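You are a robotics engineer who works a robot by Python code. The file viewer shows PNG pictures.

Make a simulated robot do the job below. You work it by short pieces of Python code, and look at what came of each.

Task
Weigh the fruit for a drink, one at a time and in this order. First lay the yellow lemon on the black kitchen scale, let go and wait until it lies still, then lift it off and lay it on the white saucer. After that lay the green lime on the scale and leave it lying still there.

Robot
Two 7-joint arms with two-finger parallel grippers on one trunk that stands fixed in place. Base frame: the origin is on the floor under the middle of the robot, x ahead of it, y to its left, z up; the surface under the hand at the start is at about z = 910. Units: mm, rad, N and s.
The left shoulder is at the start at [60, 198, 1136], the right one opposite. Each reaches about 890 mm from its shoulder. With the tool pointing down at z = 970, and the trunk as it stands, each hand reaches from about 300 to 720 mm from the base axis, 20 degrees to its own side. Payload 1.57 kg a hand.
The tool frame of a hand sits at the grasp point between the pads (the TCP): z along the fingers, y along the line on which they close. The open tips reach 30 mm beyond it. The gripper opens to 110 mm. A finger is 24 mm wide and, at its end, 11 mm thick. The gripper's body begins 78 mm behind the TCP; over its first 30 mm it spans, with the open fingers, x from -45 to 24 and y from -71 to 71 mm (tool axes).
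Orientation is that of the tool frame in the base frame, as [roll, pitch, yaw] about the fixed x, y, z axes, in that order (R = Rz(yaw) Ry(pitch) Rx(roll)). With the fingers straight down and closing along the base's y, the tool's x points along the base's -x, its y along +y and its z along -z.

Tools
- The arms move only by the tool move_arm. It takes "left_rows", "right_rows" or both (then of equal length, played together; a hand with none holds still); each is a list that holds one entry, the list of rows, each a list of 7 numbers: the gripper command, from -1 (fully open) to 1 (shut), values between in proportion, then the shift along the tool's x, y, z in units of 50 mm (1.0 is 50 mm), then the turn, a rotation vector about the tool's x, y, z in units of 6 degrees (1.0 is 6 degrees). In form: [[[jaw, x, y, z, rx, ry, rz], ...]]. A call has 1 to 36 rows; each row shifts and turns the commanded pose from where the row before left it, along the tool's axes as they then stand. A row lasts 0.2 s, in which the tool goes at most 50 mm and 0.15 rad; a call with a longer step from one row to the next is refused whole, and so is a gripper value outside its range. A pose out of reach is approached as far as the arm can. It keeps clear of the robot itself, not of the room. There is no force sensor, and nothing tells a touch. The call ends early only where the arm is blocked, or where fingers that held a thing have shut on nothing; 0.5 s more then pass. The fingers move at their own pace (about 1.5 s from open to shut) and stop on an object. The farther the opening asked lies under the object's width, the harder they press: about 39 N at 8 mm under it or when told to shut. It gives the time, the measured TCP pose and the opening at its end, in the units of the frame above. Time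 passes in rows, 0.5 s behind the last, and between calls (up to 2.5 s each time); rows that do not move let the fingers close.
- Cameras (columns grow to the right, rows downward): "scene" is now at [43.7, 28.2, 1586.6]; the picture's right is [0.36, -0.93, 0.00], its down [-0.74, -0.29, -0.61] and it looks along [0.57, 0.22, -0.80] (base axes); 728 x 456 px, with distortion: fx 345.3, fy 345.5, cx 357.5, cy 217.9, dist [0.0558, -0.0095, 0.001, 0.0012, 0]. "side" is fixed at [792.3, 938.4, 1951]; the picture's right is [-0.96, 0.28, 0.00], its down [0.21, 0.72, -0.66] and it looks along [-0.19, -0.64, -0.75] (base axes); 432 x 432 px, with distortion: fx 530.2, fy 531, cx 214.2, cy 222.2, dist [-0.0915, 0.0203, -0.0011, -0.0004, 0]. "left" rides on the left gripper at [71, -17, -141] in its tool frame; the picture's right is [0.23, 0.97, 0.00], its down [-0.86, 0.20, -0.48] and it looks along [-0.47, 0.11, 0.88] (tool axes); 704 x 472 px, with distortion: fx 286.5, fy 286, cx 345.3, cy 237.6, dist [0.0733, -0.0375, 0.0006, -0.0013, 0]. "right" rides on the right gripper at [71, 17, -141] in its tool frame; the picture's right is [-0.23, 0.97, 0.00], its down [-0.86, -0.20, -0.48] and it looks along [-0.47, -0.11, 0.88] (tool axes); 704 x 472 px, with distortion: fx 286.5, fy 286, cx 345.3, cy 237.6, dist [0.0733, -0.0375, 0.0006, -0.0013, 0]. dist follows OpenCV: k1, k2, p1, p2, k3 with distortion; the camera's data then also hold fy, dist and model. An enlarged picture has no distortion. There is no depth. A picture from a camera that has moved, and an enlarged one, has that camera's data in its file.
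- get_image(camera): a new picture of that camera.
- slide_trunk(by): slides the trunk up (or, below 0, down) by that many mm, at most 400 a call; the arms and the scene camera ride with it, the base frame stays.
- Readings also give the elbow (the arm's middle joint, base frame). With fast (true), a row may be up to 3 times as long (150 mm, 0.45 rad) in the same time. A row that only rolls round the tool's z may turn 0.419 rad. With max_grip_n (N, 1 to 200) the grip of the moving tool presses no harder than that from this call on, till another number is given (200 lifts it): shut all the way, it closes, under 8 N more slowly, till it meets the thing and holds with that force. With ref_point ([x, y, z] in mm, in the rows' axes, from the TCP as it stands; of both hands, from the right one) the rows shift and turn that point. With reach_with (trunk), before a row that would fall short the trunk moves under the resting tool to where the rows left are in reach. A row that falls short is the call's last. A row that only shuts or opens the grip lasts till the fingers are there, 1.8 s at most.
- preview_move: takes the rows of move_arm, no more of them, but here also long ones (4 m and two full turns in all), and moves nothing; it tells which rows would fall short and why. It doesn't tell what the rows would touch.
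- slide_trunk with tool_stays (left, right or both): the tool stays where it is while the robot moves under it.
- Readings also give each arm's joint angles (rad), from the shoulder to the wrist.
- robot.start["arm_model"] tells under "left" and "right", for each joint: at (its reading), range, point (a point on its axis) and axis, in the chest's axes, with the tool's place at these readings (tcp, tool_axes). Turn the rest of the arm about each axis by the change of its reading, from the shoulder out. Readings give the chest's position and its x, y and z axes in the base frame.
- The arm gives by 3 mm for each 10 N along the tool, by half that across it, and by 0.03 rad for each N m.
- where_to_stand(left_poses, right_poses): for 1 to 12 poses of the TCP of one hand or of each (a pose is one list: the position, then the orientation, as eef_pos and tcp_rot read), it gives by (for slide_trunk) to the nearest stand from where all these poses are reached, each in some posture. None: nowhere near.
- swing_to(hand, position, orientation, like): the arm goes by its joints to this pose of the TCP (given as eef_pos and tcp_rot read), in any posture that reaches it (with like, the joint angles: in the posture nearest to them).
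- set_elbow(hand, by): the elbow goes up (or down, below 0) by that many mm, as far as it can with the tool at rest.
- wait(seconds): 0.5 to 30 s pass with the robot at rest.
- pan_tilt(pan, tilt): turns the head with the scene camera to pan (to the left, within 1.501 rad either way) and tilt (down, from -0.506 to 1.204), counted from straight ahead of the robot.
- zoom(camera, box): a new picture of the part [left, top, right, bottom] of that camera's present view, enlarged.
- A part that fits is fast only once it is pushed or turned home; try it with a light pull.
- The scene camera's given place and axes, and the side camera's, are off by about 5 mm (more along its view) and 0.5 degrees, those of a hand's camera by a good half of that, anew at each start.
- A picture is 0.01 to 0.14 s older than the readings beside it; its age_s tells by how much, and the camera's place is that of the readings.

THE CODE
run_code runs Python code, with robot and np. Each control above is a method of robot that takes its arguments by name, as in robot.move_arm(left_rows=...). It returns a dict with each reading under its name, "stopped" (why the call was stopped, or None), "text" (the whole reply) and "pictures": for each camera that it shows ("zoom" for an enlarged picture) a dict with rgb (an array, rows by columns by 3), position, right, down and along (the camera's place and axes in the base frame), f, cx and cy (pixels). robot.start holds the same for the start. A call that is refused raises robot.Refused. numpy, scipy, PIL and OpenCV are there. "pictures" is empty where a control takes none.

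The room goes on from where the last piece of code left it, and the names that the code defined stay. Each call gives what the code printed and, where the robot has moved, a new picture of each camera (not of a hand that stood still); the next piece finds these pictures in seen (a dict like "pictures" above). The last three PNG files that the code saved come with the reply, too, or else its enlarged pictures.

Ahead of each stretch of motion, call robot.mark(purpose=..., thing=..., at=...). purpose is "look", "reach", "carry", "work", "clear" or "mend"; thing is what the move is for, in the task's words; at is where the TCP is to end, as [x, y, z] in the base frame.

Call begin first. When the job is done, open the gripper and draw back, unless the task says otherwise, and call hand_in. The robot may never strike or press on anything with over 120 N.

Request:
begin()

```text
The code runs in /workdir/runs/start0.
t: 0.0
left_eef_pos: [407.3, 308.8, 1168.8]
left_tcp_rot: [-3.141, 0.001, 3.141]
left_gripper_width: 109.8
left_joint angles: [0.7, -0.11, 0.625, 1.799, -0.29, 1.41, -0.033]
left_elbow: [69.9, 285.7, 1433.1]
right_eef_pos: [518.8, -121.5, 1122.9]
right_tcp_rot: [-3.141, 0.0, -3.141]
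right_gripper_width: 109.9
right_joint angles: [-0.716, 0.449, -0.529, 1.51, -0.124, 1.318, 0.258]
right_elbow: [192.8, -200.1, 1415.3]
trunk travel left (down, up): [-584.0, 6.0]
chest position: [2.3, -0.2, 1135.9]
chest axes: [[1.0, 0.0004, -0.0014], [-0.0004, 1.0, -0.0005], [0.0014, 0.0005, 1.0]]
head pan, tilt: [0.367, 0.92]
at 0 s; pictures: scene, right, left, side
```

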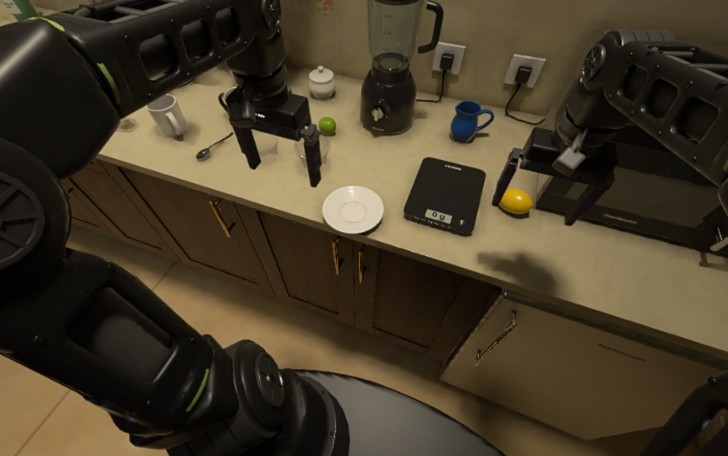

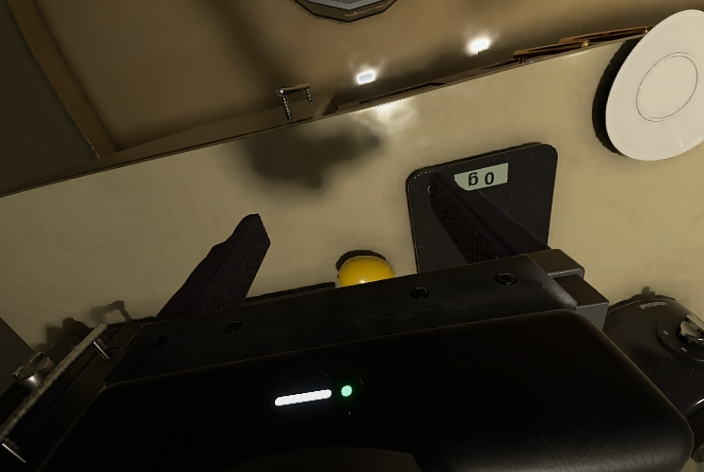

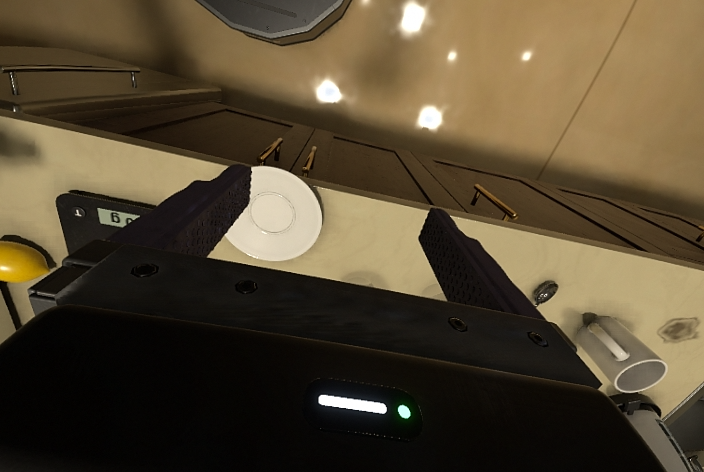

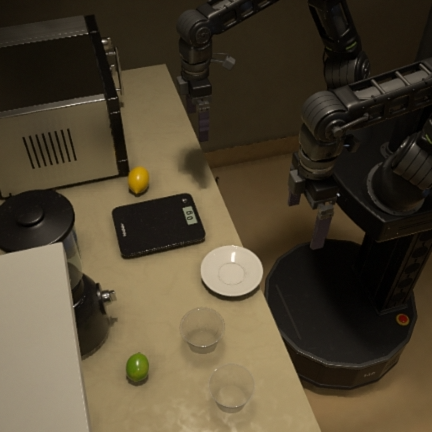

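```python
import cv2, json
from PIL import Image
print({k:(v if k not in('pictures',) else list(v.keys())) for k,v in robot.start.items()})
for k,p in robot.start['pictures'].items():
    print(k,{a:b for a,b in p.items() if a!='rgb'})
z1=robot.zoom(camera='scene',box=[390,130,570,250])['pictures']['zoom']
z2=robot.zoom(camera='side',box=[95,145,225,275])['pictures']['zoom']
z3=robot.zoom(camera='side',box=[110,280,262,432])['pictures']['zoom']
for z in (z1,z2,z3): print(z['rgb'].shape,{a:b for a,b in z.items() if a!='rgb'})
```

```text
{'stopped': None, 'text': 't: 0.0\nleft_eef_pos: [407.3, 308.8, 1168.8]\nleft_tcp_rot: [-3.141, 0.001, 3.141]\nleft_gripper_width: 109.8\nleft_joint angles: [0.7, -0.11, 0.625, 1.799, -0.29, 1.41, -0.033]\nleft_elbow: [69.9, 285.7, 1433.1]\nright_eef_pos: [518.8, -121.5, 1122.9]\nright_tcp_rot: [-3.141, 0.0, -3.141]\nright_gripper_width: 109.9\nright_joint angles: [-0.716, 0.449, -0.529, 1.51, -0.124, 1.318, 0.258]\nright_elbow: [192.8, -200.1, 1415.3]\ntrunk travel left (down, up): [-584.0, 6.0]\nchest position: [2.3, -0.2, 1135.9]\nchest axes: [[1.0, 0.0004, -0.0014], [-0.0004, 1.0, -0.0005], [0.0014, 0.0005, 1.0]]\nhead pan, tilt: [0.367, 0.92]', 't': 0.0, 'left_eef_pos': [407.3, 308.8, 1168.8], 'left_tcp_rot': [-3.141, 0.001, 3.141], 'left_gripper_width': 109.8, 'left_joint angles': [0.7, -0.11, 0.625, 1.799, -0.29, 1.41, -0.033], 'left_elbow': [69.9, 285.7, 1433.1], 'right_eef_pos': [518.8, -121.5, 1122.9], 'right_tcp_rot': [-3.141, 0.0, -3.141], 'right_gripper_width': 109.9, 'right_joint angles': [-0.716, 0.449, -0.529, 1.51, -0.124, 1.318, 0.258], 'right_elbow': [192.8, -200.1, 1415.3], 'trunk travel left (down, up)': [-584.0, 6.0], 'chest position': [2.3, -0.2, 1135.9], 'chest axes': [[1.0, 0.0004, -0.0014], [-0.0004, 1.0, -0.0005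], [0.0014, 0.0005, 1.0]], 'head pan, tilt': [0.367, 0.92], 'pictures': ['scene', 'right', 'left', 'side'], 'arm_model': {'left': {'at': [0.6997, -0.10926, 0.62518, 1.79874, -0.28903, 1.4097, -0.03281], 'range': [[-2.25147, 2.25147], [-1.46608, 2.05949], [-2.56563, 2.56563], [0.03491, 2.56563], [-2.86234, 2.86234], [-1.41372, 1.41372], [-3.00197, 3.00197]], 'point': [[58.6, 143.0, -150.2], [58.4, 197.9, 0.4], [50.6, 223.2, 88.9], [68.2, 285.9, 297.6], [179.1, 299.8, 314.8], [403.9, 307.3, 278.8], [404.1, 307.3, 208.8]], 'axis': [[-0.0013, 0.3425, 0.9395], [-0.6436, 0.7188, -0.2629], [0.0848, -0.2744, -0.9579], [-0.0767, 0.9567, -0.2808], [-0.9869, -0.0327, 0.158], [-0.033, 0.9995, 0.0006], [-0.0025, -0.0007, 1.0]], 'slides': [False, False, False, False, False, False, False], 'tcp': [404.5, 307.5, 35.8], 'tool_axes': [[-1.0, -0.0003, -0.0025], [-0.0003, 1.0, 0.0007], [0.0025, 0.0007, -1.0]]}, 'right': {'at': [-0.71489, 0.44907, -0.52849, 1.50971, -0.12479, 1.31772, 0.25813], 'range': [[-2.25147, 2.25147], [-1.46608, 2.05949], [-2.56563, 2.56563], [0.03491, 2.56563], [-2.86234, 2.86234], [-1.41372, 1.41372], [-3.00197, 3.00197]], 'point': [[58.6, -143.9, -150.3], [58.4, -199.0, 0.2], [88.6, -202.8, 87.5], [192.1, -202.9, 280.0], [302.3, -178.5, 288.1], [515.7, -122.2, 231.5], [515.8, -122.1, 161.5]], 'axis': [[0.0013, 0.3434, -0.9392], [-0.6559, 0.7092, 0.2584], [0.3265, -0.042, 0.9443], [-0.2234, 0.9673, 0.1203], [0.9367, 0.2471, -0.2482], [-0.2552, 0.9669, -0.0002], [0.0021, 0.0003, -1.0]], 'slides': [False, False, False, False, False, False, False], 'tcp': [516.2, -122.1, -11.5], 'tool_axes': [[-1.0, 0.0001, -0.0021], [0.0001, 1.0, 0.0003], [0.0021, 0.0003, -1.0]]}}}
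scene {'position': array([  43.7,   28.2, 1586.6]), 'right': array([ 0.3583, -0.9336,  0.    ]), 'down': array([-0.7431, -0.2852, -0.6054]), 'along': array([ 0.5652,  0.217 , -0.7959]), 'f': 345.3, 'cx': 357.5, 'cy': 217.9, 'fy': 345.5, 'dist': array([ 0.0558, -0.0095,  0.001 ,  0.0012,  0.    ]), 'model': 'radial', 'age_s': 0.033}
right {'position': array([ 451.1, -104.4, 1262.7]), 'right': array([ 2.277e-01,  9.737e-01, -1.000e-04]), 'down': array([ 0.8559, -0.2001,  0.4769]), 'along': array([ 0.4644, -0.1087, -0.8789]), 'f': 286.5, 'cx': 345.3, 'cy': 237.6, 'fy': 286.0, 'dist': array([ 0.0733, -0.0375,  0.0006, -0.0013,  0.    ]), 'model': 'radial', 'age_s': 0.022}
left {'position': array([ 336.7,  290.4, 1312.3]), 'right': array([-0.2275,  0.9738,  0.    ]), 'down': array([0.8553, 0.1998, 0.4781]), 'along': array([ 0.4656,  0.1088, -0.8783]), 'f': 286.5, 'cx': 345.3, 'cy': 237.6, 'fy': 286.0, 'dist': array([ 0.0733, -0.0375,  0.0006, -0.0013,  0.    ]), 'model': 'radial', 'age_s': 0.04}
side {'position': array([ 792.3,  938.4, 1951. ]), 'right': array([-0.959 ,  0.2835,  0.    ]), 'down': array([ 0.2121,  0.7175, -0.6635]), 'along': array([-0.1881, -0.6363, -0.7482]), 'f': 530.2, 'cx': 214.2, 'cy': 222.2, 'fy': 531.0, 'dist': array([-0.0915,  0.0203, -0.0011, -0.0004,  0.    ]), 'model': 'radial', 'age_s': 0.029}
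(453, 728, 3) {'position': array([  43.7,   28.2, 1586.6]), 'right': array([ 0.3583, -0.9336,  0.    ]), 'down': array([-0.7431, -0.2852, -0.6054]), 'along': array([ 0.5652,  0.217 , -0.7959]), 'f': 1309.1, 'cx': -91.8, 'cy': 331.8, 'age_s': 0.033}
(432, 432, 3) {'position': array([ 792.3,  938.4, 1951. ]), 'right': array([-0.959 ,  0.2835,  0.    ]), 'down': array([ 0.2121,  0.7175, -0.6635]), 'along': array([-0.1881, -0.6363, -0.7482]), 'f': 1752.5, 'cx': 396.2, 'cy': 256.4, 'age_s': 0.029}
(432, 432, 3) {'position': array([ 792.3,  938.4, 1951. ]), 'right': array([-0.959 ,  0.2835,  0.    ]), 'down': array([ 0.2121,  0.7175, -0.6635]), 'along': array([-0.1881, -0.6363, -0.7482]), 'f': 1471.3, 'cx': 295.7, 'cy': -160.6, 'age_s': 0.029}
at 0 s; pictures: 002_zoom.png, 003_zoom.png, 004_zoom.png
```

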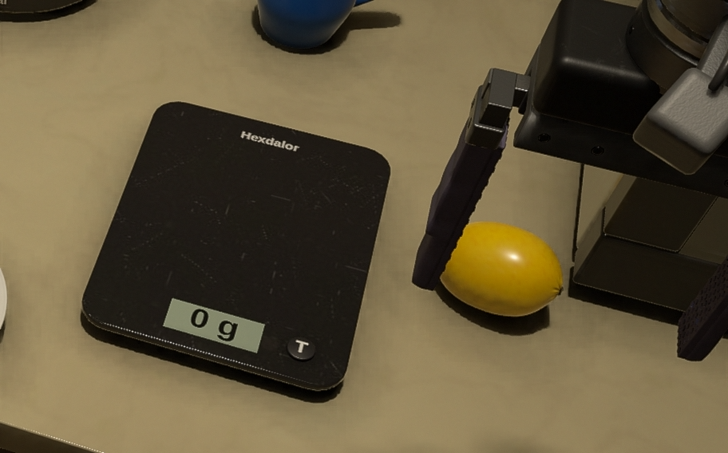

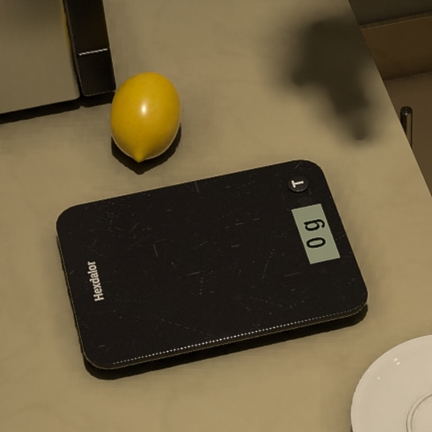

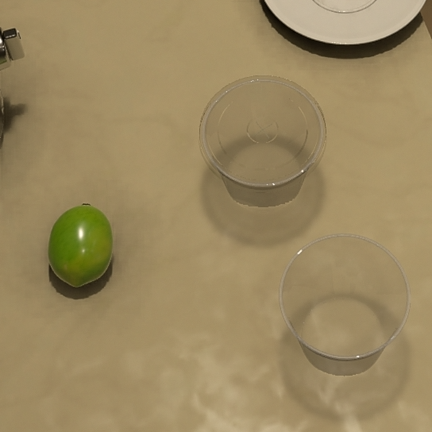

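```python
def ray(p,u,v):
    fx=p['f']; fy=p.get('fy',fx)
    if 'dist' in p:
        K=np.array([[fx,0,p['cx']],[0,fy,p['cy']],[0,0,1]])
        x,y=cv2.undistortPoints(np.array([[[u,v]]],float),K,np.array(p['dist'],float))[0,0]
    else:
        x=(u-p['cx'])/fx;y=(v-p['cy'])/fy
    d=np.array(p['along'])+x*np.array(p['right'])+y*np.array(p['down'])
    return np.array(p['position'],float),d/np.linalg.norm(d)
def onz(p,u,v,z):
    o,d=ray(p,u,v); return o+d*(z-o[2])/d[2]
def tri(*obs):
    A=np.zeros((3,3));b=np.zeros(3);rs=[]
    for p,u,v in obs:
        o,d=ray(p,u,v);M=np.eye(3)-np.outer(d,d);A+=M;b+=M@o;rs.append((o,M))
    X=np.linalg.solve(A,b)
    return X.round(1),[round(float(np.linalg.norm(M@(X-o))),1) for o,M in rs]
def proj(p,X):
    X=np.atleast_2d(np.array(X,float))-p['position']
    c=np.stack([X@p['right'],X@p['down'],X@p['along']],1)
    K=np.array([[p['f'],0,p['cx']],[0,p.get('fy',p['f']),p['cy']],[0,0,1]])
    return cv2.projectPoints(c,np.zeros(3),np.zeros(3),K,np.array(p.get('dist',np.zeros(5)),float))[0][:,0]
def Z(cam,box): return robot.zoom(camera=cam,box=box)['pictures']['zoom']
S=robot.start['pictures']
z4=Z('scene',[230,90,410,250])
z5=Z('side',[190,230,280,320])
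z6=Z('right',[300,100,600,310])
for z in (z4,z5,z6): print(z['rgb'].shape,z['f'],z['cx'],z['cy'])
```

```text
(453, 728, 3) 984.4 469.8 362.0
(432, 432, 3) 2533.1 116.1 -37.2
(474, 704, 3) 653.1 121.7 309.3
at 0 s; pictures: 005_zoom.png, 006_zoom.png, 007_zoom.png
```

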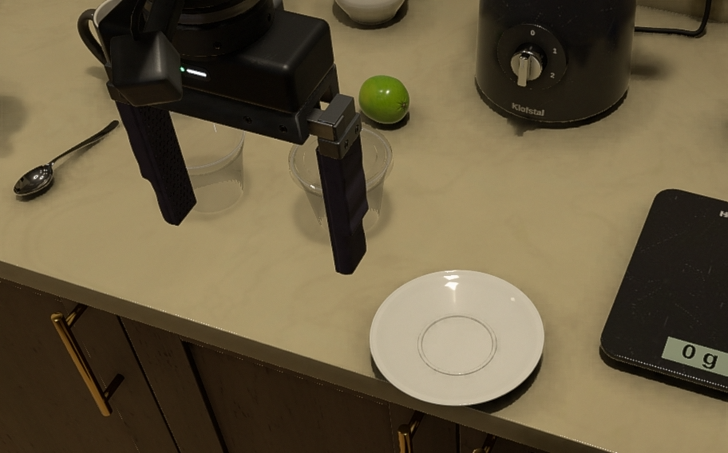

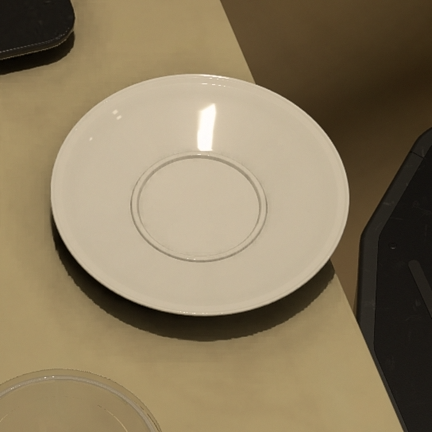

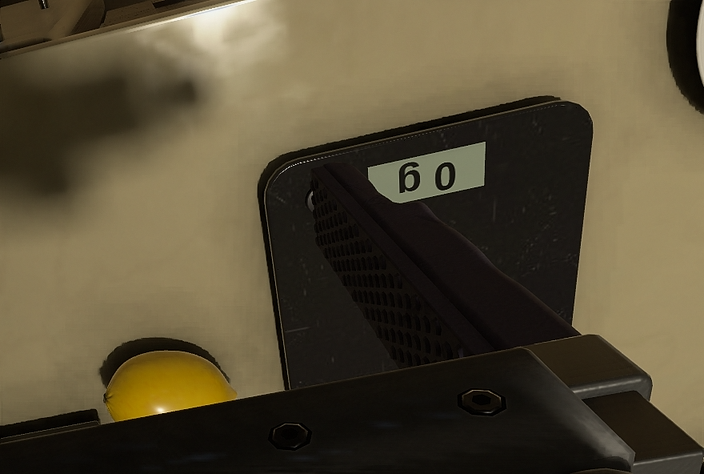

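```python
print('LCD nl',tri((z1,163,325),(z2,340,258),(z6,485,142)),tri((z1,163,325),(z2,340,258)),tri((z1,163,325),(z6,485,142)),tri((z2,340,258),(z6,485,142)))
print('LCD fl',tri((z1,171,298),(z2,306,264),(z6,485,186)))
print('LCD nr',tri((z1,258,353),(z2,324,204),(z6,368,167)))
print('T',tri((z1,301,347),(z2,297,184)))
print('brand',tri((z1,270,141),(z2,95,281)))
print('lemon',tri((z1,502,269),(z2,146,116)))
print('lemon tip',tri((z1,559,290),(z6,106,399)))
print('lime',tri((z4,384,99),(z3,81,246)))
print('saucer ring',tri((z4,457,344),(z5,199,207),(S['right'],667,87),(S['left'],272,213)))
print('saucer rim',tri((z4,457,337),(z5,200,194)))
for n,uv in dict(a=(160,98),b=(396,153),c=(340,396),d=(78,320)).items(): print(n,onz(z1,*uv,930).round())
for n,uv in dict(a=(85,373),b=(53,207),c=(318,155),d=(373,310)).items(): print(n,onz(z2,*uv,930).round())
print('glass1',tri((z4,341,156),(z3,263,131)))
z7=Z('side',[0,0,230,230])
z8=Z('scene',[480,100,728,290])
z9=Z('left',[0,170,180,330])
for z in (z7,z8,z9): print(z['rgb'].shape,z['f'],z['cx'],z['cy'])
```

```text
LCD nl (array([576.4,  58. , 926.8]), [1.1, 1.6, 0.5]) (array([576.7,  57.9, 926.8]), [1.3, 1.3]) (array([576.4,  58.8, 925.4]), [0.1, 0.1]) (array([576.6,  57.5, 927.3]), [1.0, 1.0])
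LCD fl (array([601.6,  58.2, 926.4]), [2.4, 3.9, 1.7])
LCD nr (array([574.7,  -1.9, 927.9]), [0.5, 0.0, 0.5])
T (array([589.4, -27.3, 928.6]), [1.5, 1.5])
brand (array([764.3,  28. , 927.7]), [1.2, 1.2])
lemon (array([ 692.7, -135.6,  934.5]), [0.2, 0.2])
lemon tip (array([ 671.8, -166.1,  951. ]), [0.6, 0.6])
lime (array([802.7, 414.8, 930.9]), [1.6, 1.6])
saucer ring (array([535.5, 225.7, 913.4]), [3.3, 2.5, 0.6, 4.4])
saucer rim (array([536.7, 227.6, 924.7]), [1.9, 1.9])
a [776. 113. 930.]
b [780. -56. 930.]
c [558. -55. 930.]
d [557. 110. 930.]
a [788. 115. 930.]
b [784. -58. 930.]
c [566. -55. 930.]
d [568. 117. 930.]
glass1 (array([654. , 388.1, 981.7]), [1.3, 1.3])
(432, 432, 3) 968.2 402.6 417.0
(453, 728, 3) 834.4 -179.7 281.1
(474, 704, 3) 867.2 1101.8 200.5
at 0 s; pictures: 008_zoom.png, 009_zoom.png, 010_zoom.png
```

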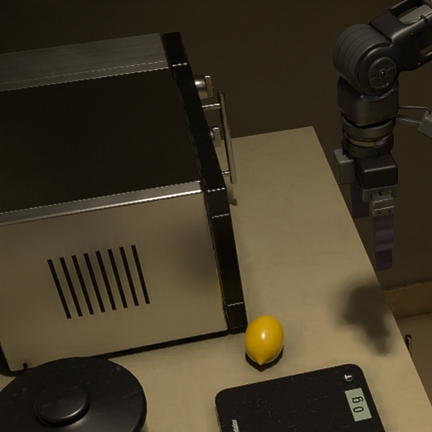

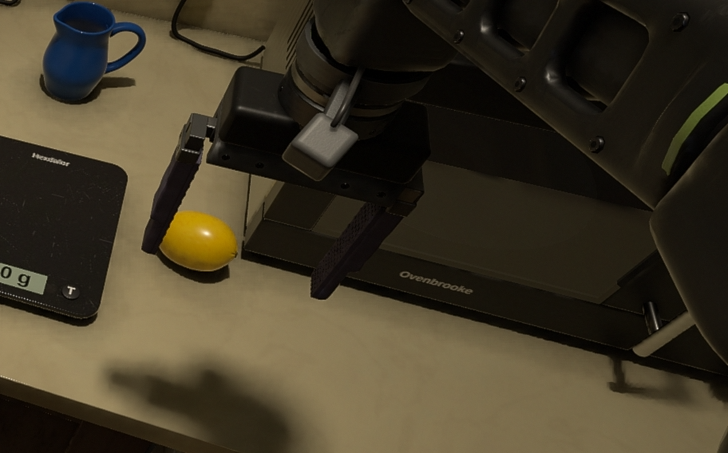

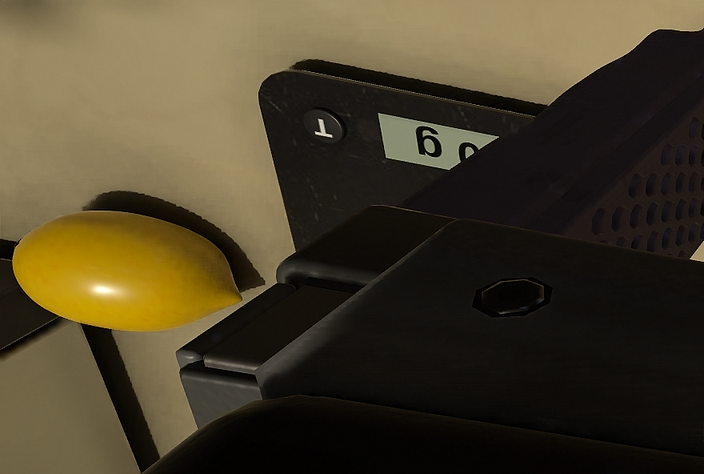

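```python
print('oven bottom fl',tri((z7,246,331),(z8,242,257)))
print('oven bottom fl',tri((z2,115,92),(z1,569,294),(z6,100,424)))
for uv in [(246,331),(228,334),(20,372)]: print(onz(z7,*uv,920).round())
for uv in [(242,257),(420,301),(630,354)]: print(onz(z8,*uv,920).round())
print('nipple',tri((z2,139,162),(z9,242,298)))
print('stem',tri((z1,559,290),(z6,106,399)))
za=Z('side',[118,160,158,200]); zb=Z('scene',[492,185,540,218]); zc=Z('right',[325,240,405,300])
zd=Z('side',[117,347,157,387]); ze=Z('scene',[310,112,346,140])
for z in (za,zb,zc,zd,ze): print(z['rgb'].shape,z['f'],z['cx'],z['cy'])
Image.fromarray(np.hstack([za['rgb'],zb['rgb'][:432]])).save('a.png')
Image.fromarray(np.hstack([zd['rgb'],ze['rgb'][:432]])).save('b.png')
Image.fromarray(zc['rgb']).save('c.png')
```

```text
oven bottom fl (array([ 713.4, -187.5,  909. ]), [1.3, 1.3])
oven bottom fl (array([ 709.6, -183.3,  919.2]), [3.7, 5.7, 4.3])
[ 715. -177.  920.]
[ 743. -179.  920.]
[1052. -185.  920.]
[ 701. -183.  920.]
[ 706. -351.  920.]
[ 710. -532.  920.]
nipple (array([ 707.2, -100.2,  922.3]), [2.8, 2.8])
stem (array([ 671.8, -166.1,  951. ]), [0.6, 0.6])
(432, 432, 3) 5675.6 1033.8 668.2
(453, 728, 3) 4788.0 -1804.3 452.2
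(474, 704, 3) 2263.4 196.8 -18.7
(432, 432, 3) 5559.3 1033.4 -1315.6
(453, 728, 3) 5354.5 819.9 1646.2
at 0 s; pictures: a.png, b.png, c.png
```

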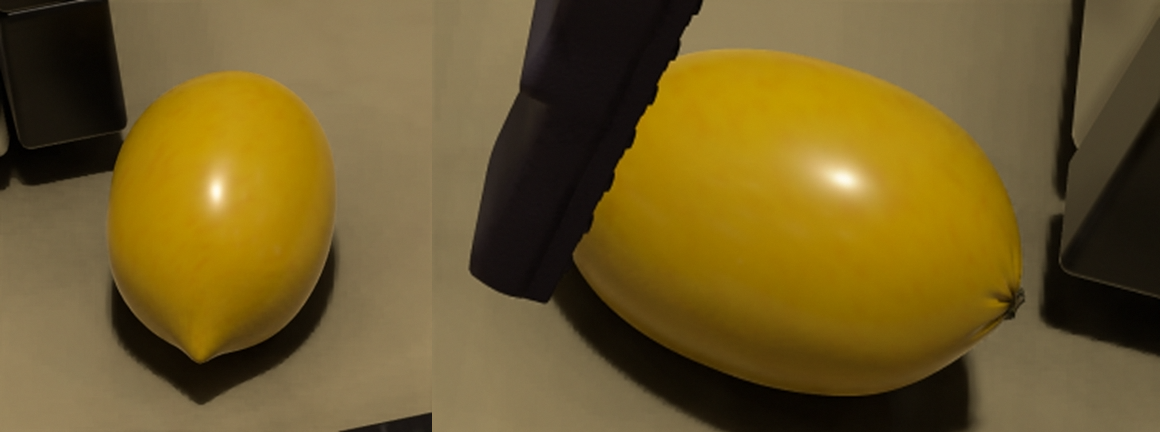

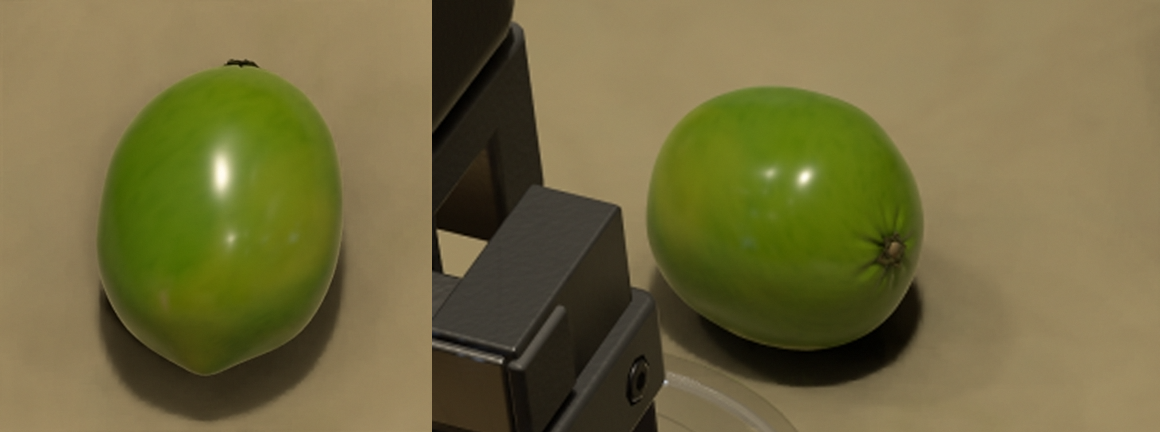

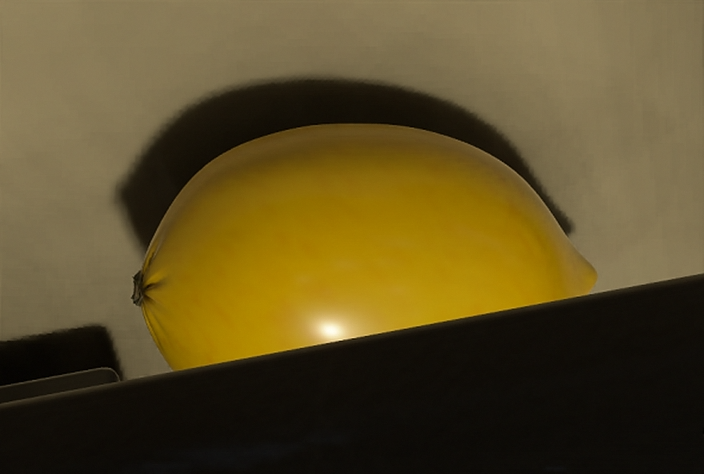

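```python
print('nipple',tri((za,199,361),(z9,242,298),(zc,597,280)),tri((za,199,361),(zc,597,280)))
print('stem',tri((zb,586,303),(zc,137,288)),tri((zb,586,303),(zc,137,288),(z9,18,243)))
print(onz(zb,586,303,937),onz(zc,137,288,937),onz(zc,597,280,937),onz(za,199,361,937))
print('lime stem',tri((zd,241,64),(ze,461,249)),'ctr',tri((zd,220,217),(ze,354,217)), onz(zd,205,374,932))
from scipy.optimize import least_squares
def contour(z,col,excl=None):
    hsv=cv2.cvtColor(z['rgb'],cv2.COLOR_RGB2HSV)
    if col=='y': m=(hsv[...,1]>150)&(hsv[...,0]>12)&(hsv[...,0]<32)&(hsv[...,2]>55)
    else: m=(hsv[...,1]>130)&(hsv[...,0]>25)&(hsv[...,0]<60)&(hsv[...,2]>30)
    m=cv2.morphologyEx(m.astype(np.uint8),cv2.MORPH_OPEN,np.ones((5,5),np.uint8))
    c=max(cv2.findContours(m,cv2.RETR_EXTERNAL,cv2.CHAIN_APPROX_NONE)[0],key=cv2.contourArea)[:,0]
    if excl: c=np.array([q for q in c if not excl(*q)])
    return c[::max(1,len(c)//60)]
def fitell(views,x0):
    R_=[ray(z,u,v) for z,c in views for u,v in c]
    O=np.array([r[0] for r in R_]);D=np.array([r[1] for r in R_])
    def f(x):
        c=x[:3];a,b,th=x[3:]
        ax=np.array([np.cos(th),np.sin(th),0]);M=np.eye(3)/b+np.outer(ax,ax)*(1/a-1/b)
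        o=(O-c)@M;d=D@M;d/=np.linalg.norm(d,axis=1)[:,None]
        return (np.linalg.norm(np.cross(o,d),axis=1)-1)*b
    r=least_squares(f,x0,loss='soft_l1');return r.x.round(2),np.sqrt((r.fun**2).mean())
lv=[(za,contour(za,'y')),(zb,contour(zb,'y',lambda u,v:u<260-(v-40)*0.5)),(zc,contour(zc,'y',lambda u,v:v>395-u*0.185)),(z9,contour(z9,'y'))]
print(fitell(lv,[692,-135,935,38,29,1.4]))
print(fitell([(zd,contour(zd,'g')),(ze,contour(ze,'g'))],[802,414,931,30,24,1.4]))
# oven's vertical front-left edge
for h in (1000,1050,1100,1150,1180,1200): print(h,proj(z7,[706,-183,h]).round(),proj(z8,[706,-183,h]).round())
zf=Z('side',[70,5,150,125]); zg=Z('right',[0,280,160,472]); zh=Z('side',[0,170,160,432]); zi=Z('scene',[270,0,470,150])
```

```text
nipple (array([704.8, -92.5, 928.5]), [3.7, 5.2, 3.3]) (array([707. , -90.1, 927.1]), [1.8, 1.8])
stem (array([ 667.9, -166.3,  954.8]), [0.9, 0.9]) (array([ 665.7, -165.7,  957.3]), [0.9, 1.0, 0.2])
[ 685.10223783 -172.59959217  937.        ] [ 680.83763381 -169.0139583   937.        ] [697.62111071 -89.60892025 937.        ] [708.98484285 -82.07363673 937.        ]
lime stem (array([792.5, 387. , 938.5]), [1.9, 1.9]) ctr (array([802.7, 414.2, 931. ]), [1.9, 1.9]) [812.96657969 444.39826893 932.        ]
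(array([ 690.2 , -133.14,  937.28,   39.61,   29.06,    1.38]), np.float64(4.455867706182547))
(array([802.83, 413.74, 930.2 ,  29.79,  23.64,   1.32]), np.float64(1.6226859147588566))
1000 [[245. 288.]] [[276. 201.]]
1050 [[240. 262.]] [[300. 163.]]
1100 [[236. 234.]] [[327. 121.]]
1150 [[231. 205.]] [[357.  74.]]
1180 [[228. 186.]] [[376.  43.]]
1200 [[226. 174.]] [[390.  22.]]
at 0 s; pictures: 017_zoom.png, 018_zoom.png, 019_zoom.png
```

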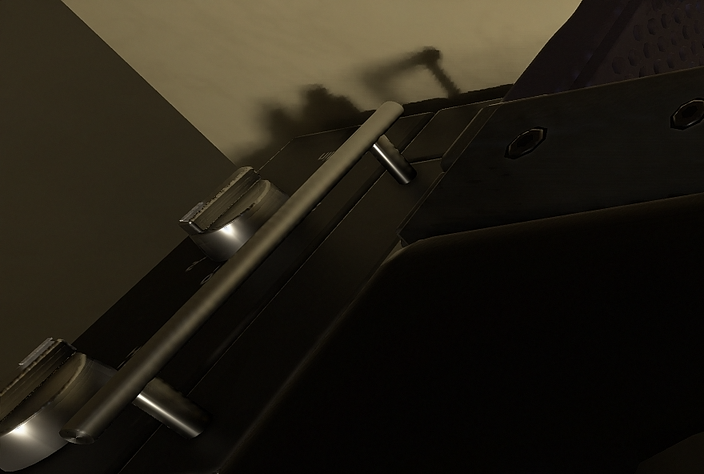

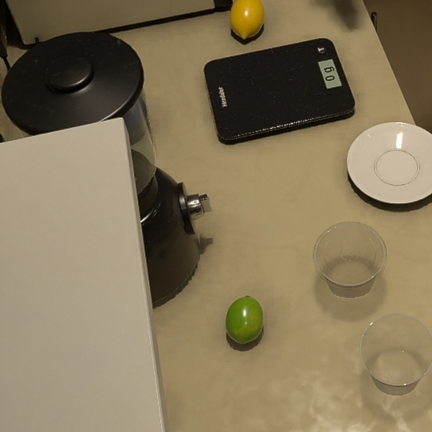

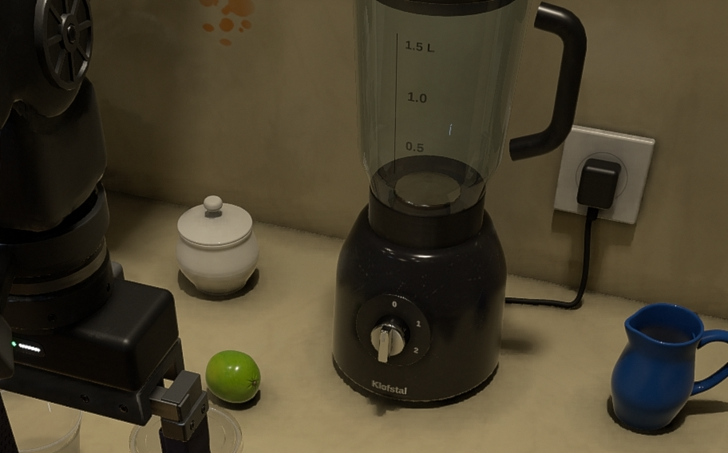

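```python
from scipy.spatial.transform import Rotation as Rot
def Rof(rpy): return Rot.from_euler('xyz',rpy).as_matrix()
def boxc(lo,hi): return np.array([[x,y,z] for x in (lo[0],hi[0]) for y in (lo[1],hi[1]) for z in (lo[2],hi[2])],float)
ED=[(0,1),(0,2),(0,4),(1,3),(1,5),(2,3),(2,6),(3,7),(4,5),(4,6),(5,7),(6,7)]
def handboxes(hand,w):
    s=1 if hand=='right' else -1
    cr=np.array([-0.23*s,0.97,0]);cd=np.array([-0.86,-0.2*s,-0.48]);ca=np.array([-0.47,-0.11*s,0.88]);cp=np.array([71,17*s,-141])
    cam=boxc([-24,-22,-26],[24,22,3])@np.array([cr,cd,ca])+cp
    return dict(f1=boxc([-12,w/2,-78],[12,w/2+13,30]),f2=boxc([-12,-w/2-13,-78],[12,-w/2,30]),
      rail=boxc([-20,-max(62,w/2+16),-108],[24,max(62,w/2+16),-78]),body=boxc([-45,-62,-150],[26,62,-95]),wrist=boxc([-38,-38,-280],[38,38,-150]),cam=cam)
def draw(z,boxes,col=(0,255,0),img=None):
    img=z['rgb'].copy() if img is None else img
    for b in boxes:
        q=proj(z,b)
        for i,j in ED: cv2.line(img,tuple(int(a) for a in q[i]),tuple(int(a) for a in q[j]),col,1)
    return img
def bright(im,g=0.55): return (255*(im/255.)**g).astype(np.uint8)
st=robot.start
ims=[]
for hand,cam,box in [('right','side',[130,0,280,150]),('left','side',[240,85,410,255]),('right','scene',[480,20,680,230]),('left','scene',[180,0,360,195])]:
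    z=Z(cam,box);R=Rof(st[hand+'_tcp_rot']);p=np.array(st[hand+'_eef_pos'])
    b=bright(z['rgb'])
    ims.append((b,draw(z,[v@R.T+p for v in handboxes(hand,110).values()],img=b.copy())))
Image.fromarray(np.vstack([np.hstack(ims[0]),np.hstack(ims[1])])).save('a.png')
Image.fromarray(np.vstack([np.hstack(ims[2]),np.hstack(ims[3])])).save('b.png')
print('knob',tri((zi,385,345),(zh,208,203)))
print('blender base',[onz(zi,*uv,910).round() for uv in [(333,360),(400,405),(497,370)]])
for h in (1250,1300,1330,1360): print('lid',h,onz(zh,72,82,h).round(),onz(zh,143,82,h).round())
for h in (1400,1450,1500,1600): print('shelf',h,onz(zh,123,118,h).round(),onz(zh,160,430,h).round())
print('glass2',onz(z3,345,296,982).round(),onz(z3,409,296,982).round(),onz(z3,327,131,982).round())
print('sugar',onz(zi,220,272,915).round())
```

```text
knob (array([817.2, 267.7, 995.2]), [0.9, 0.9])
blender base [array([885., 344., 910.]), array([843., 258., 910.]), array([929., 184., 910.])]
lid 1250 [ 929.  245. 1250.] [ 854.  268. 1250.]
lid 1300 [ 919.  295. 1300.] [ 849.  315. 1300.]
lid 1330 [ 913.  324. 1330.] [ 847.  344. 1330.]
lid 1360 [ 907.  354. 1360.] [ 844.  373. 1360.]
shelf 1400 [ 861.  447. 1400.] [ 864.  713. 1400.]
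shelf 1450 [ 855.  492. 1450.] [ 858.  734. 1450.]
shelf 1500 [ 849.  536. 1500.] [ 851.  754. 1500.]
shelf 1600 [ 836.  625. 1600.] [ 838.  795. 1600.]
glass2 [635. 528. 982.] [593. 540. 982.] [609. 401. 982.]
sugar [979. 511. 915.]
at 0 s; pictures: a.png, b.png
```

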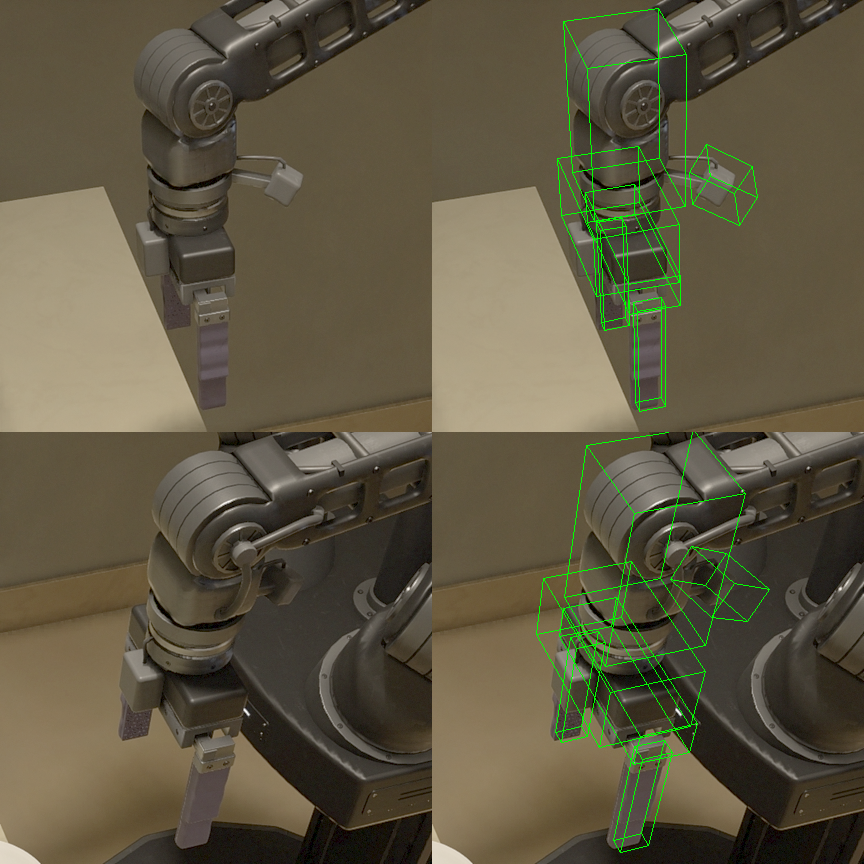

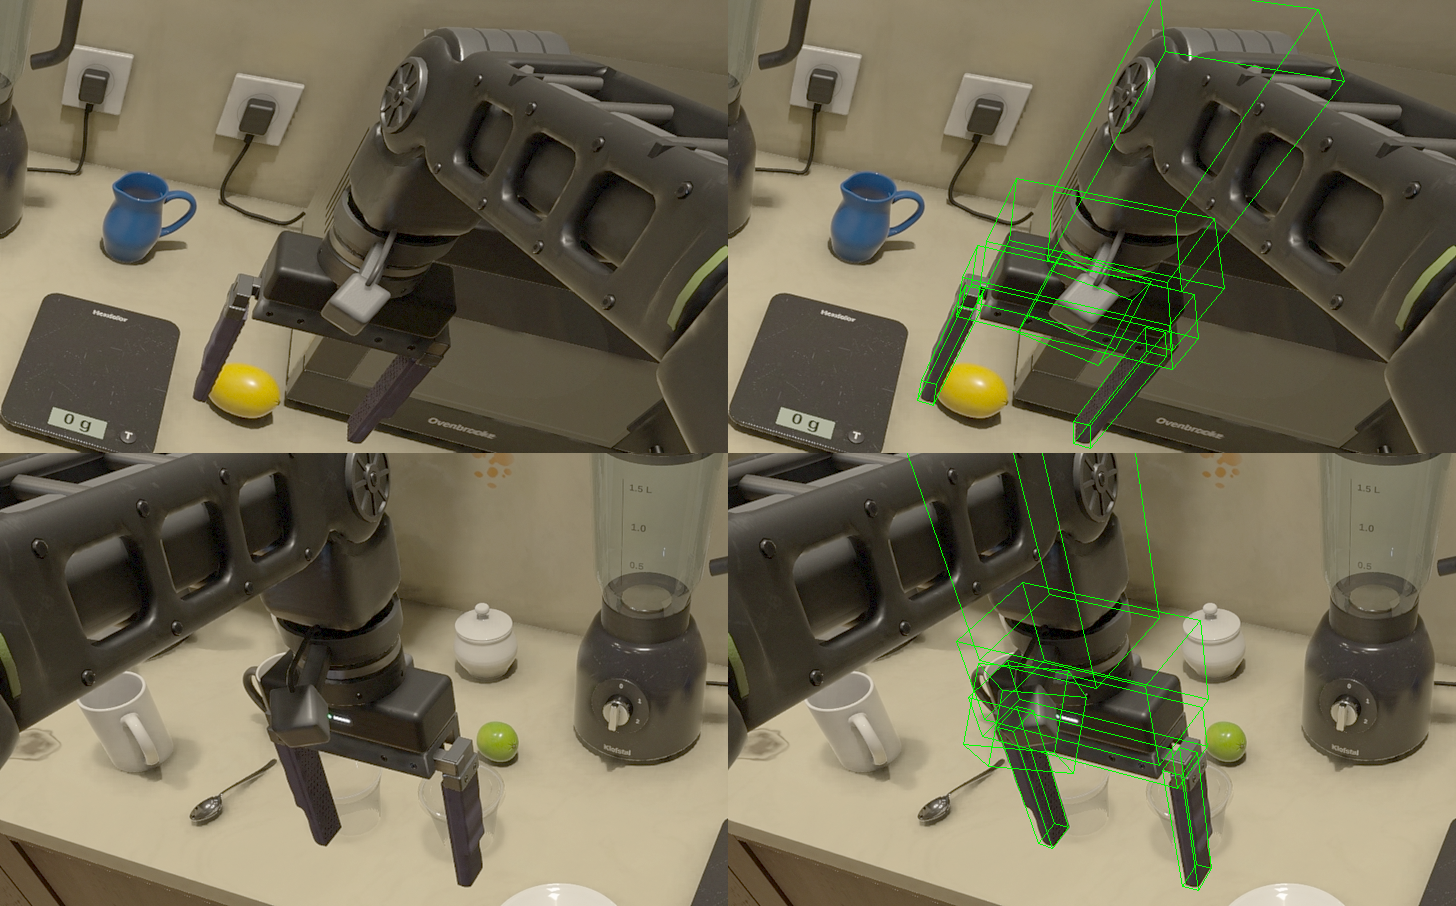

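```python
AM=robot.start['arm_model']
CH=np.array(st['chest position']);CA=np.array(st['chest axes']).T
def fk(hand,q,full=False):
    m=AM[hand];R=np.eye(3);t=np.zeros(3);pts=[]
    for i in range(7):
        a=np.array(m['axis'][i]);a/=np.linalg.norm(a);p=np.array(m['point'][i])
        pts.append(CA@(R@p+t)+CH)
        Ri=Rot.from_rotvec(a*(q[i]-m['at'][i])).as_matrix()
        t=t+R@(p-Ri@p);R=R@Ri
    P=CA@(R@np.array(m['tcp'])+t)+CH;RR=CA@R@np.array(m['tool_axes']).T
    return (P,RR,pts) if full else (P,RR)
def ik(hand,P,R,q0=None):
    m=AM[hand];q0=np.array(m['at'] if q0 is None else q0);rg=np.array(m['range'])
    lo=rg[:,0]+0.02;hi=rg[:,1]-0.02
    def f(q):
        p,r=fk(hand,q);return np.r_[p-P,300*Rot.from_matrix(r@R.T).as_rotvec(),0.5*(q-q0)]
    r=least_squares(f,np.clip(q0,lo+1e-3,hi-1e-3),bounds=(lo,hi),max_nfev=60)
    return r.x,np.linalg.norm(r.fun[:6])
def grid(lo,hi,n=5): return np.stack(np.meshgrid(*[np.linspace(a,b,max(2,int((b-a)/n)+1)) for a,b in zip(lo,hi)]),-1).reshape(-1,3)
def handpts(hand,w):
    s=1 if hand=='right' else -1
    cr=np.array([-0.23*s,0.97,0]);cd=np.array([-0.86,-0.2*s,-0.48]);ca=np.array([-0.47,-0.11*s,0.88]);cp=np.array([71,17*s,-141])
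    cam=grid([-18,-18,-24],[18,18,3],6)@np.array([cr,cd,ca])+cp
    th=np.linspace(0,2*np.pi,24)
    wr=np.array([[r*np.cos(t),r*np.sin(t),z] for t in th for z,r in [(-135,36),(-150,38),(-170,45),(-200,48),(-240,50),(-280,45)]])
    return dict(f=np.vstack([grid([-12,w/2,-78],[12,w/2+12,30]),grid([-12,-w/2-12,-78],[12,-w/2,30])]),
      body=np.vstack([grid([-24,-58,-132],[24,58,-78],7),grid([-14,-w/2-16,-100],[14,w/2+16,-65],7),grid([-45,-22,-140],[-24,22,-90],7)]),wrist=wr,cam=cam)
def dbox(P,lo,hi):
    q=np.maximum(np.array(lo)-P,P-np.array(hi));return np.linalg.norm(np.maximum(q,0),axis=1)+np.minimum(q.max(1),0)
def dcyl(P,c,r,top):
    q=np.stack([np.linalg.norm(P[:,:2]-c,axis=1)-r,P[:,2]-top],1);return np.linalg.norm(np.maximum(q,0),axis=1)+np.minimum(q.max(1),0)
OB=dict(oven=lambda P:dbox(P,[702,-680,900],[1060,-180,1185]),g1=lambda P:dcyl(P,[654,388],48,984),g2=lambda P:dcyl(P,[635,528],46,990),
  bl=lambda P:np.minimum(dcyl(P,[922,255],92,1270),dcyl(P,[825,268],22,1015)),top=lambda P:P[:,2]-908,scale=lambda P:dbox(P,[560,-57,900],[786,115,928]))
def clear(hand,P,R,w,thr=40):
    out={}
    for k,v in handpts(hand,w).items():
        W=v@R.T+P
        for o,f in OB.items():
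            d=f(W).min()
            if d<thr: out[k+'-'+o]=round(float(d))
    return out
RD=np.diag([-1.,1,-1])
def Rz(d): return Rot.from_euler('z',d,degrees=True).as_matrix()
def orient(yaw,tilt,az):
    # down hand, yawed; then fingers tilted by 'tilt' toward azimuth az
    a=np.radians(az);return Rot.from_rotvec(np.radians(tilt)*np.array([np.sin(a),-np.cos(a),0])).as_matrix()@Rz(yaw)@RD
LEM=np.array([690.5,-133.5,937]);LIME=np.array([802.7,414,931.5])
for yaw in (77,-103):
  for tilt,az in [(8,0),(12,-30),(15,-45),(15,-30),(20,-55),(20,-45)]:
    R=orient(yaw,tilt,az);P=LEM-16*R[:,2]
    q,e=ik('right',P,R)
    print(yaw,tilt,az,'err',round(e,1),q.round(2),'ytilt',round(np.degrees(np.arcsin(R[2,1]))),clear('right',P,R,80))
print()
for flip in (0,180):
  for tilt,az in [(36,16),(40,16),(40,-10),(45,-15),(40,40),(45,45),(50,50)]:
    R=orient(az+flip,tilt,az);P=LIME-18*R[:,2]
    q,e=ik('left',P,R)
    print(flip,tilt,az,'err',round(e,1),q.round(2),clear('left',P,R,80))
```

```text
77 8 0 err 0.0 [-0.23  1.01 -0.19  0.99 -0.23  1.06 -1.13] ytilt -8 {'f-oven': 23, 'f-top': 8, 'body-oven': 10, 'wrist-oven': 16}
77 12 -30 err 0.0 [-0.3   1.   -0.24  1.05 -0.32  1.02 -1.04] ytilt -11 {'f-oven': 22, 'f-top': 4, 'body-oven': 21, 'wrist-oven': 36}
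77 15 -45 err 0.0 [-0.35  1.04 -0.28  1.03 -0.37  1.04 -0.98] ytilt -13 {'f-oven': 22, 'f-top': 2, 'body-oven': 29}
77 15 -30 err 0.0 [-0.33  0.97 -0.26  1.13 -0.37  0.95 -0.98] ytilt -14 {'f-oven': 22, 'f-top': 2, 'body-oven': 23}
77 20 -55 err 0.0 [-0.41  1.07 -0.33  1.02 -0.43  1.06 -0.92] ytilt -15 {'f-oven': 21, 'f-top': 0, 'body-oven': 39}
77 20 -45 err 0.0 [-0.41  1.01 -0.32  1.12 -0.45  0.97 -0.89] ytilt -17 {'f-oven': 22, 'f-top': -1, 'body-oven': 35}
-103 8 0 err 0.0 [-0.49  1.13 -0.79  0.99  0.38  1.08  1.74] ytilt 8 {'f-oven': 23, 'f-top': 8, 'body-oven': 10, 'wrist-oven': 15}
-103 12 -30 err 0.0 [-0.56  1.13 -0.79  1.05  0.26  1.01  1.83] ytilt 11 {'f-oven': 22, 'f-top': 4, 'body-oven': 21, 'wrist-oven': 36}
-103 15 -45 err 0.0 [-0.59  1.17 -0.82  1.03  0.21  1.03  1.89] ytilt 13 {'f-oven': 22, 'f-top': 2, 'body-oven': 27}
-103 15 -30 err 0.0 [-0.61  1.12 -0.83  1.13  0.27  0.93  1.83] ytilt 14 {'f-oven': 22, 'f-top': 2, 'body-oven': 23}
-103 20 -55 err 0.0 [-0.64  1.22 -0.87  1.02  0.16  1.03  1.96] ytilt 15 {'f-oven': 21, 'f-top': 0, 'body-oven': 37}
-103 20 -45 err 0.0 [-0.68  1.18 -0.89  1.12  0.21  0.93  1.92] ytilt 17 {'f-oven': 22, 'f-top': -1, 'body-oven': 35}

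0 36 16 err 0.0 [ 0.35  1.05  0.2   0.81 -0.74  0.64  0.31] {'f-top': 7, 'body-g1': 28, 'cam-g1': 15}
0 40 16 err 0.0 [ 0.34  0.99  0.15  0.95 -0.79  0.49  0.42] {'f-g1': 37, 'f-top': 7, 'body-g1': 21, 'cam-g1': 3}
0 40 -10 err 0.0 [ 0.57  1.11  0.53  0.72 -0.5   0.68 -0.51] {'f-g1': 27, 'f-top': 7, 'body-g1': 15, 'cam-g1': 4}
0 45 -15 err 0.0 [ 0.66  1.12  0.64  0.77 -0.44  0.63 -0.71] {'f-g1': 15, 'f-top': 7, 'body-g1': 4, 'body-g2': 38, 'wrist-g1': 32, 'cam-g1': -6, 'cam-g2': 24}
0 40 40 err 0.0 [ 0.17  1.12  0.    0.77 -1.    0.73  1.02] {'f-g1': 21, 'f-top': 7, 'body-g1': 8, 'cam-g1': 36}
0 45 45 err 0.0 [ 0.13  1.12 -0.04  0.83 -1.18  0.73  1.29] {'f-g1': 13, 'f-top': 7, 'body-g1': 0, 'body-bl': 39, 'wrist-g1': 40}
0 50 50 err 0.0 [ 0.1   1.16 -0.04  0.83 -1.35  0.79  1.52] {'f-g1': 9, 'f-bl': 39, 'f-top': 7, 'body-g1': -4, 'body-bl': 31, 'wrist-g1': 37}
180 36 16 err 0.0 [ 0.47  1.09  0.53  0.81 -1.09  0.72 -2.73] {'f-top': 7, 'body-g1': 9}
180 40 16 err 0.0 [ 0.5   1.04  0.51  0.95 -1.19  0.6  -2.58] {'f-g1': 37, 'f-top': 7, 'body-g1': 1}
180 40 -10 err 0.0 [0.39 1.07 0.02 0.72 0.12 0.65 2.38] {'f-g1': 27, 'f-top': 7, 'body-g1': 1}
180 45 -15 err 0.0 [0.47 1.06 0.11 0.77 0.24 0.61 2.14] {'f-g1': 15, 'f-top': 7, 'body-g1': 0, 'body-g2': 28, 'wrist-g1': 32}
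180 40 40 err 0.0 [ 0.27  1.13  0.25  0.77 -1.25  0.81 -2.07] {'f-g1': 21, 'f-top': 7, 'body-g1': 8}
180 45 45 err 0.0 [ 0.22  1.13  0.19  0.83 -1.39  0.81 -1.82] {'f-g1': 13, 'f-top': 7, 'body-g1': 0, 'body-bl': 39, 'wrist-g1': 39}
180 50 50 err 0.0 [ 0.15  1.16  0.08  0.83 -1.45  0.83 -1.62] {'f-g1': 9, 'f-bl': 39, 'f-top': 7, 'body-g1': -4, 'body-bl': 31, 'wrist-g1': 37}
at 0 s; pictures: none, as the robot has not moved
```

```python
last=dict(st)
def pose(hand): return np.array(last[hand+'_eef_pos'],float),Rof(last[hand+'_tcp_rot'])
def jaw(w): return float(np.clip(1-2*w/110,-1,1))
def torows(P0,R0,seq):
    rows=[]
    for P,R,w in seq:
        d=R0.T@(P-P0)/50;rv=Rot.from_matrix(R0.T@R).as_rotvec()/np.radians(6)
        rows.append([jaw(w),*map(float,d),*map(float,rv)]);P0,R0=P,R
    return rows
def preview(hand,seq):
    return robot.preview_move(**{hand+'_rows':[torows(*pose(hand),seq)]})['text']
for yaw,tilt,az in [(78,12,-60),(78,12,-70),(80,11,-55),(80,13,-65)]:
    R=orient(yaw,tilt,az);P=LEM-16*R[:,2];q,e=ik('right',P,R)
    print(yaw,tilt,az,'err',round(e,1),q.round(2),'ytilt',round(np.degrees(np.arcsin(R[2,1]))),clear('right',P,R,80))
    seq=[(P+[0,0,70],R,80),(P,R,80)]
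    for dy,c in [(0,[680,28,956]),(20,[680,28,956]),(0,[536,226,943]),(20,[536,226,943]),(50,[536,226,943])]:
        R2=Rz(dy)@R;P2=np.array(c)-16*R2[:,2];q,e=ik('right',P2,R2,q);print('   ',dy,c,round(e,1),q.round(2))
    print(preview('right',seq))
for yaw,tilt,az in [(20,30,18),(25,32,20),(25,34,20),(30,34,25),(35,34,25)]:
    R=orient(yaw,tilt,az);P=LIME-18*R[:,2];q,e=ik('left',P,R)
    print(yaw,tilt,az,'err',round(e,1),q.round(2),'ytilt',round(np.degrees(np.arcsin(R[2,1]))),clear('left',P,R,80))
    print(preview('left',[(P+[0,0,70],R,80),(P,R,80)]))
```

```text
78 12 -60 err 0.0 [-0.32  1.12 -0.29  0.85 -0.3   1.2  -1.07] ytilt -8 {'f-oven': 22, 'f-top': 6, 'body-oven': 29}
    0 [680, 28, 956] 12.1 [-0.57  1.39 -0.54  0.49  0.    1.39 -0.95]
    20 [680, 28, 956] 0.0 [-0.57  1.35 -0.49  0.55 -0.03  1.33 -1.29]
    0 [536, 226, 943] 14.4 [-0.94  1.45 -0.44  0.6   0.    1.39 -0.58]
    20 [536, 226, 943] 0.0 [-0.93  1.44 -0.4   0.61 -0.05  1.36 -0.9 ]
    50 [536, 226, 943] 0.0 [-0.93  1.26 -0.3   0.92 -0.15  1.12 -1.38]
every row is in reach
78 12 -70 err 0.0 [-0.32  1.18 -0.3   0.75 -0.28  1.28 -1.09] ytilt -6 {'f-oven': 22, 'f-top': 7, 'body-oven': 30, 'cam-oven': 37}
    0 [680, 28, 956] 20.6 [-0.58  1.38 -0.54  0.52  0.    1.39 -0.95]
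    20 [680, 28, 956] 3.9 [-0.56  1.4  -0.53  0.47  0.    1.39 -1.3 ]
    0 [536, 226, 943] 22.6 [-0.93  1.44 -0.43  0.62  0.    1.39 -0.58]
    20 [536, 226, 943] 5.9 [-0.94  1.46 -0.45  0.58  0.    1.39 -0.92]
    50 [536, 226, 943] 0.0 [-0.95  1.32 -0.36  0.84 -0.09  1.18 -1.4 ]
right hand would fall short: row 1 (row 1: joint 6 at its end (1 is at the shoulder); short by 4.0 mm and 0.017 rad; another posture of the arm reaches the last pose; with reach_with the robot looks for a place from which the rows are in reach)
80 11 -55 err 0.0 [-0.31  1.1  -0.27  0.88 -0.3   1.18 -1.11] ytilt -8 {'f-oven': 24, 'f-top': 7, 'body-oven': 28, 'wrist-oven': 38, 'cam-oven': 38}
    0 [680, 28, 956] 8.8 [-0.56  1.39 -0.52  0.48 -0.    1.39 -0.99]
    20 [680, 28, 956] 0.0 [-0.56  1.33 -0.46  0.58 -0.04  1.31 -1.33]
    0 [536, 226, 943] 9.5 [-0.93  1.45 -0.43  0.59  0.    1.39 -0.61]
    20 [536, 226, 943] 0.0 [-0.93  1.4  -0.38  0.67 -0.05  1.32 -0.94]
    50 [536, 226, 943] 0.0 [-0.91  1.25 -0.28  0.92 -0.15  1.11 -1.42]
every row is in reach
80 13 -65 err 0.0 [-0.33  1.15 -0.3   0.82 -0.31  1.23 -1.1 ] ytilt -7 {'f-oven': 24, 'f-top': 6, 'body-oven': 33, 'cam-oven': 39}
    0 [680, 28, 956] 16.2 [-0.59  1.39 -0.55  0.51  0.    1.39 -0.98]
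    20 [680, 28, 956] 0.0 [-0.57  1.38 -0.51  0.49 -0.03  1.37 -1.32]
    0 [536, 226, 943] 20.0 [-0.95  1.45 -0.45  0.62  0.    1.39 -0.61]
    20 [536, 226, 943] 1.6 [-0.94  1.47 -0.46  0.57  0.    1.39 -0.95]
    50 [536, 226, 943] 0.0 [-0.97  1.29 -0.36  0.9  -0.1   1.13 -1.43]
every row is in reach
20 30 18 err 0.0 [ 0.31  1.22  0.25  0.45 -0.68  0.91  0.23] ytilt -1 {'f-top': 6, 'body-g1': 37, 'cam-g1': 31}
every row is in reach
25 32 20 err 0.0 [ 0.31  1.14  0.21  0.61 -0.71  0.81  0.4 ] ytilt -3 {'f-top': 5, 'body-g1': 31, 'cam-g1': 26}
every row is in reach
25 34 20 err 0.0 [ 0.31  1.09  0.18  0.72 -0.73  0.72  0.45] ytilt -3 {'f-g1': 40, 'f-top': 4, 'body-g1': 28, 'cam-g1': 20}
every row is in reach
30 34 25 err 0.0 [ 0.28  1.11  0.14  0.69 -0.77  0.75  0.58] ytilt -3 {'f-g1': 36, 'f-top': 4, 'body-g1': 24, 'cam-g1': 21}
every row is in reach
35 34 25 err 0.0 [ 0.27  1.11  0.13  0.69 -0.76  0.75  0.67] ytilt -6 {'f-g1': 31, 'f-top': 2, 'body-g1': 19, 'cam-g1': 23}
every row is in reach
at 0 s; pictures: scene, side
```

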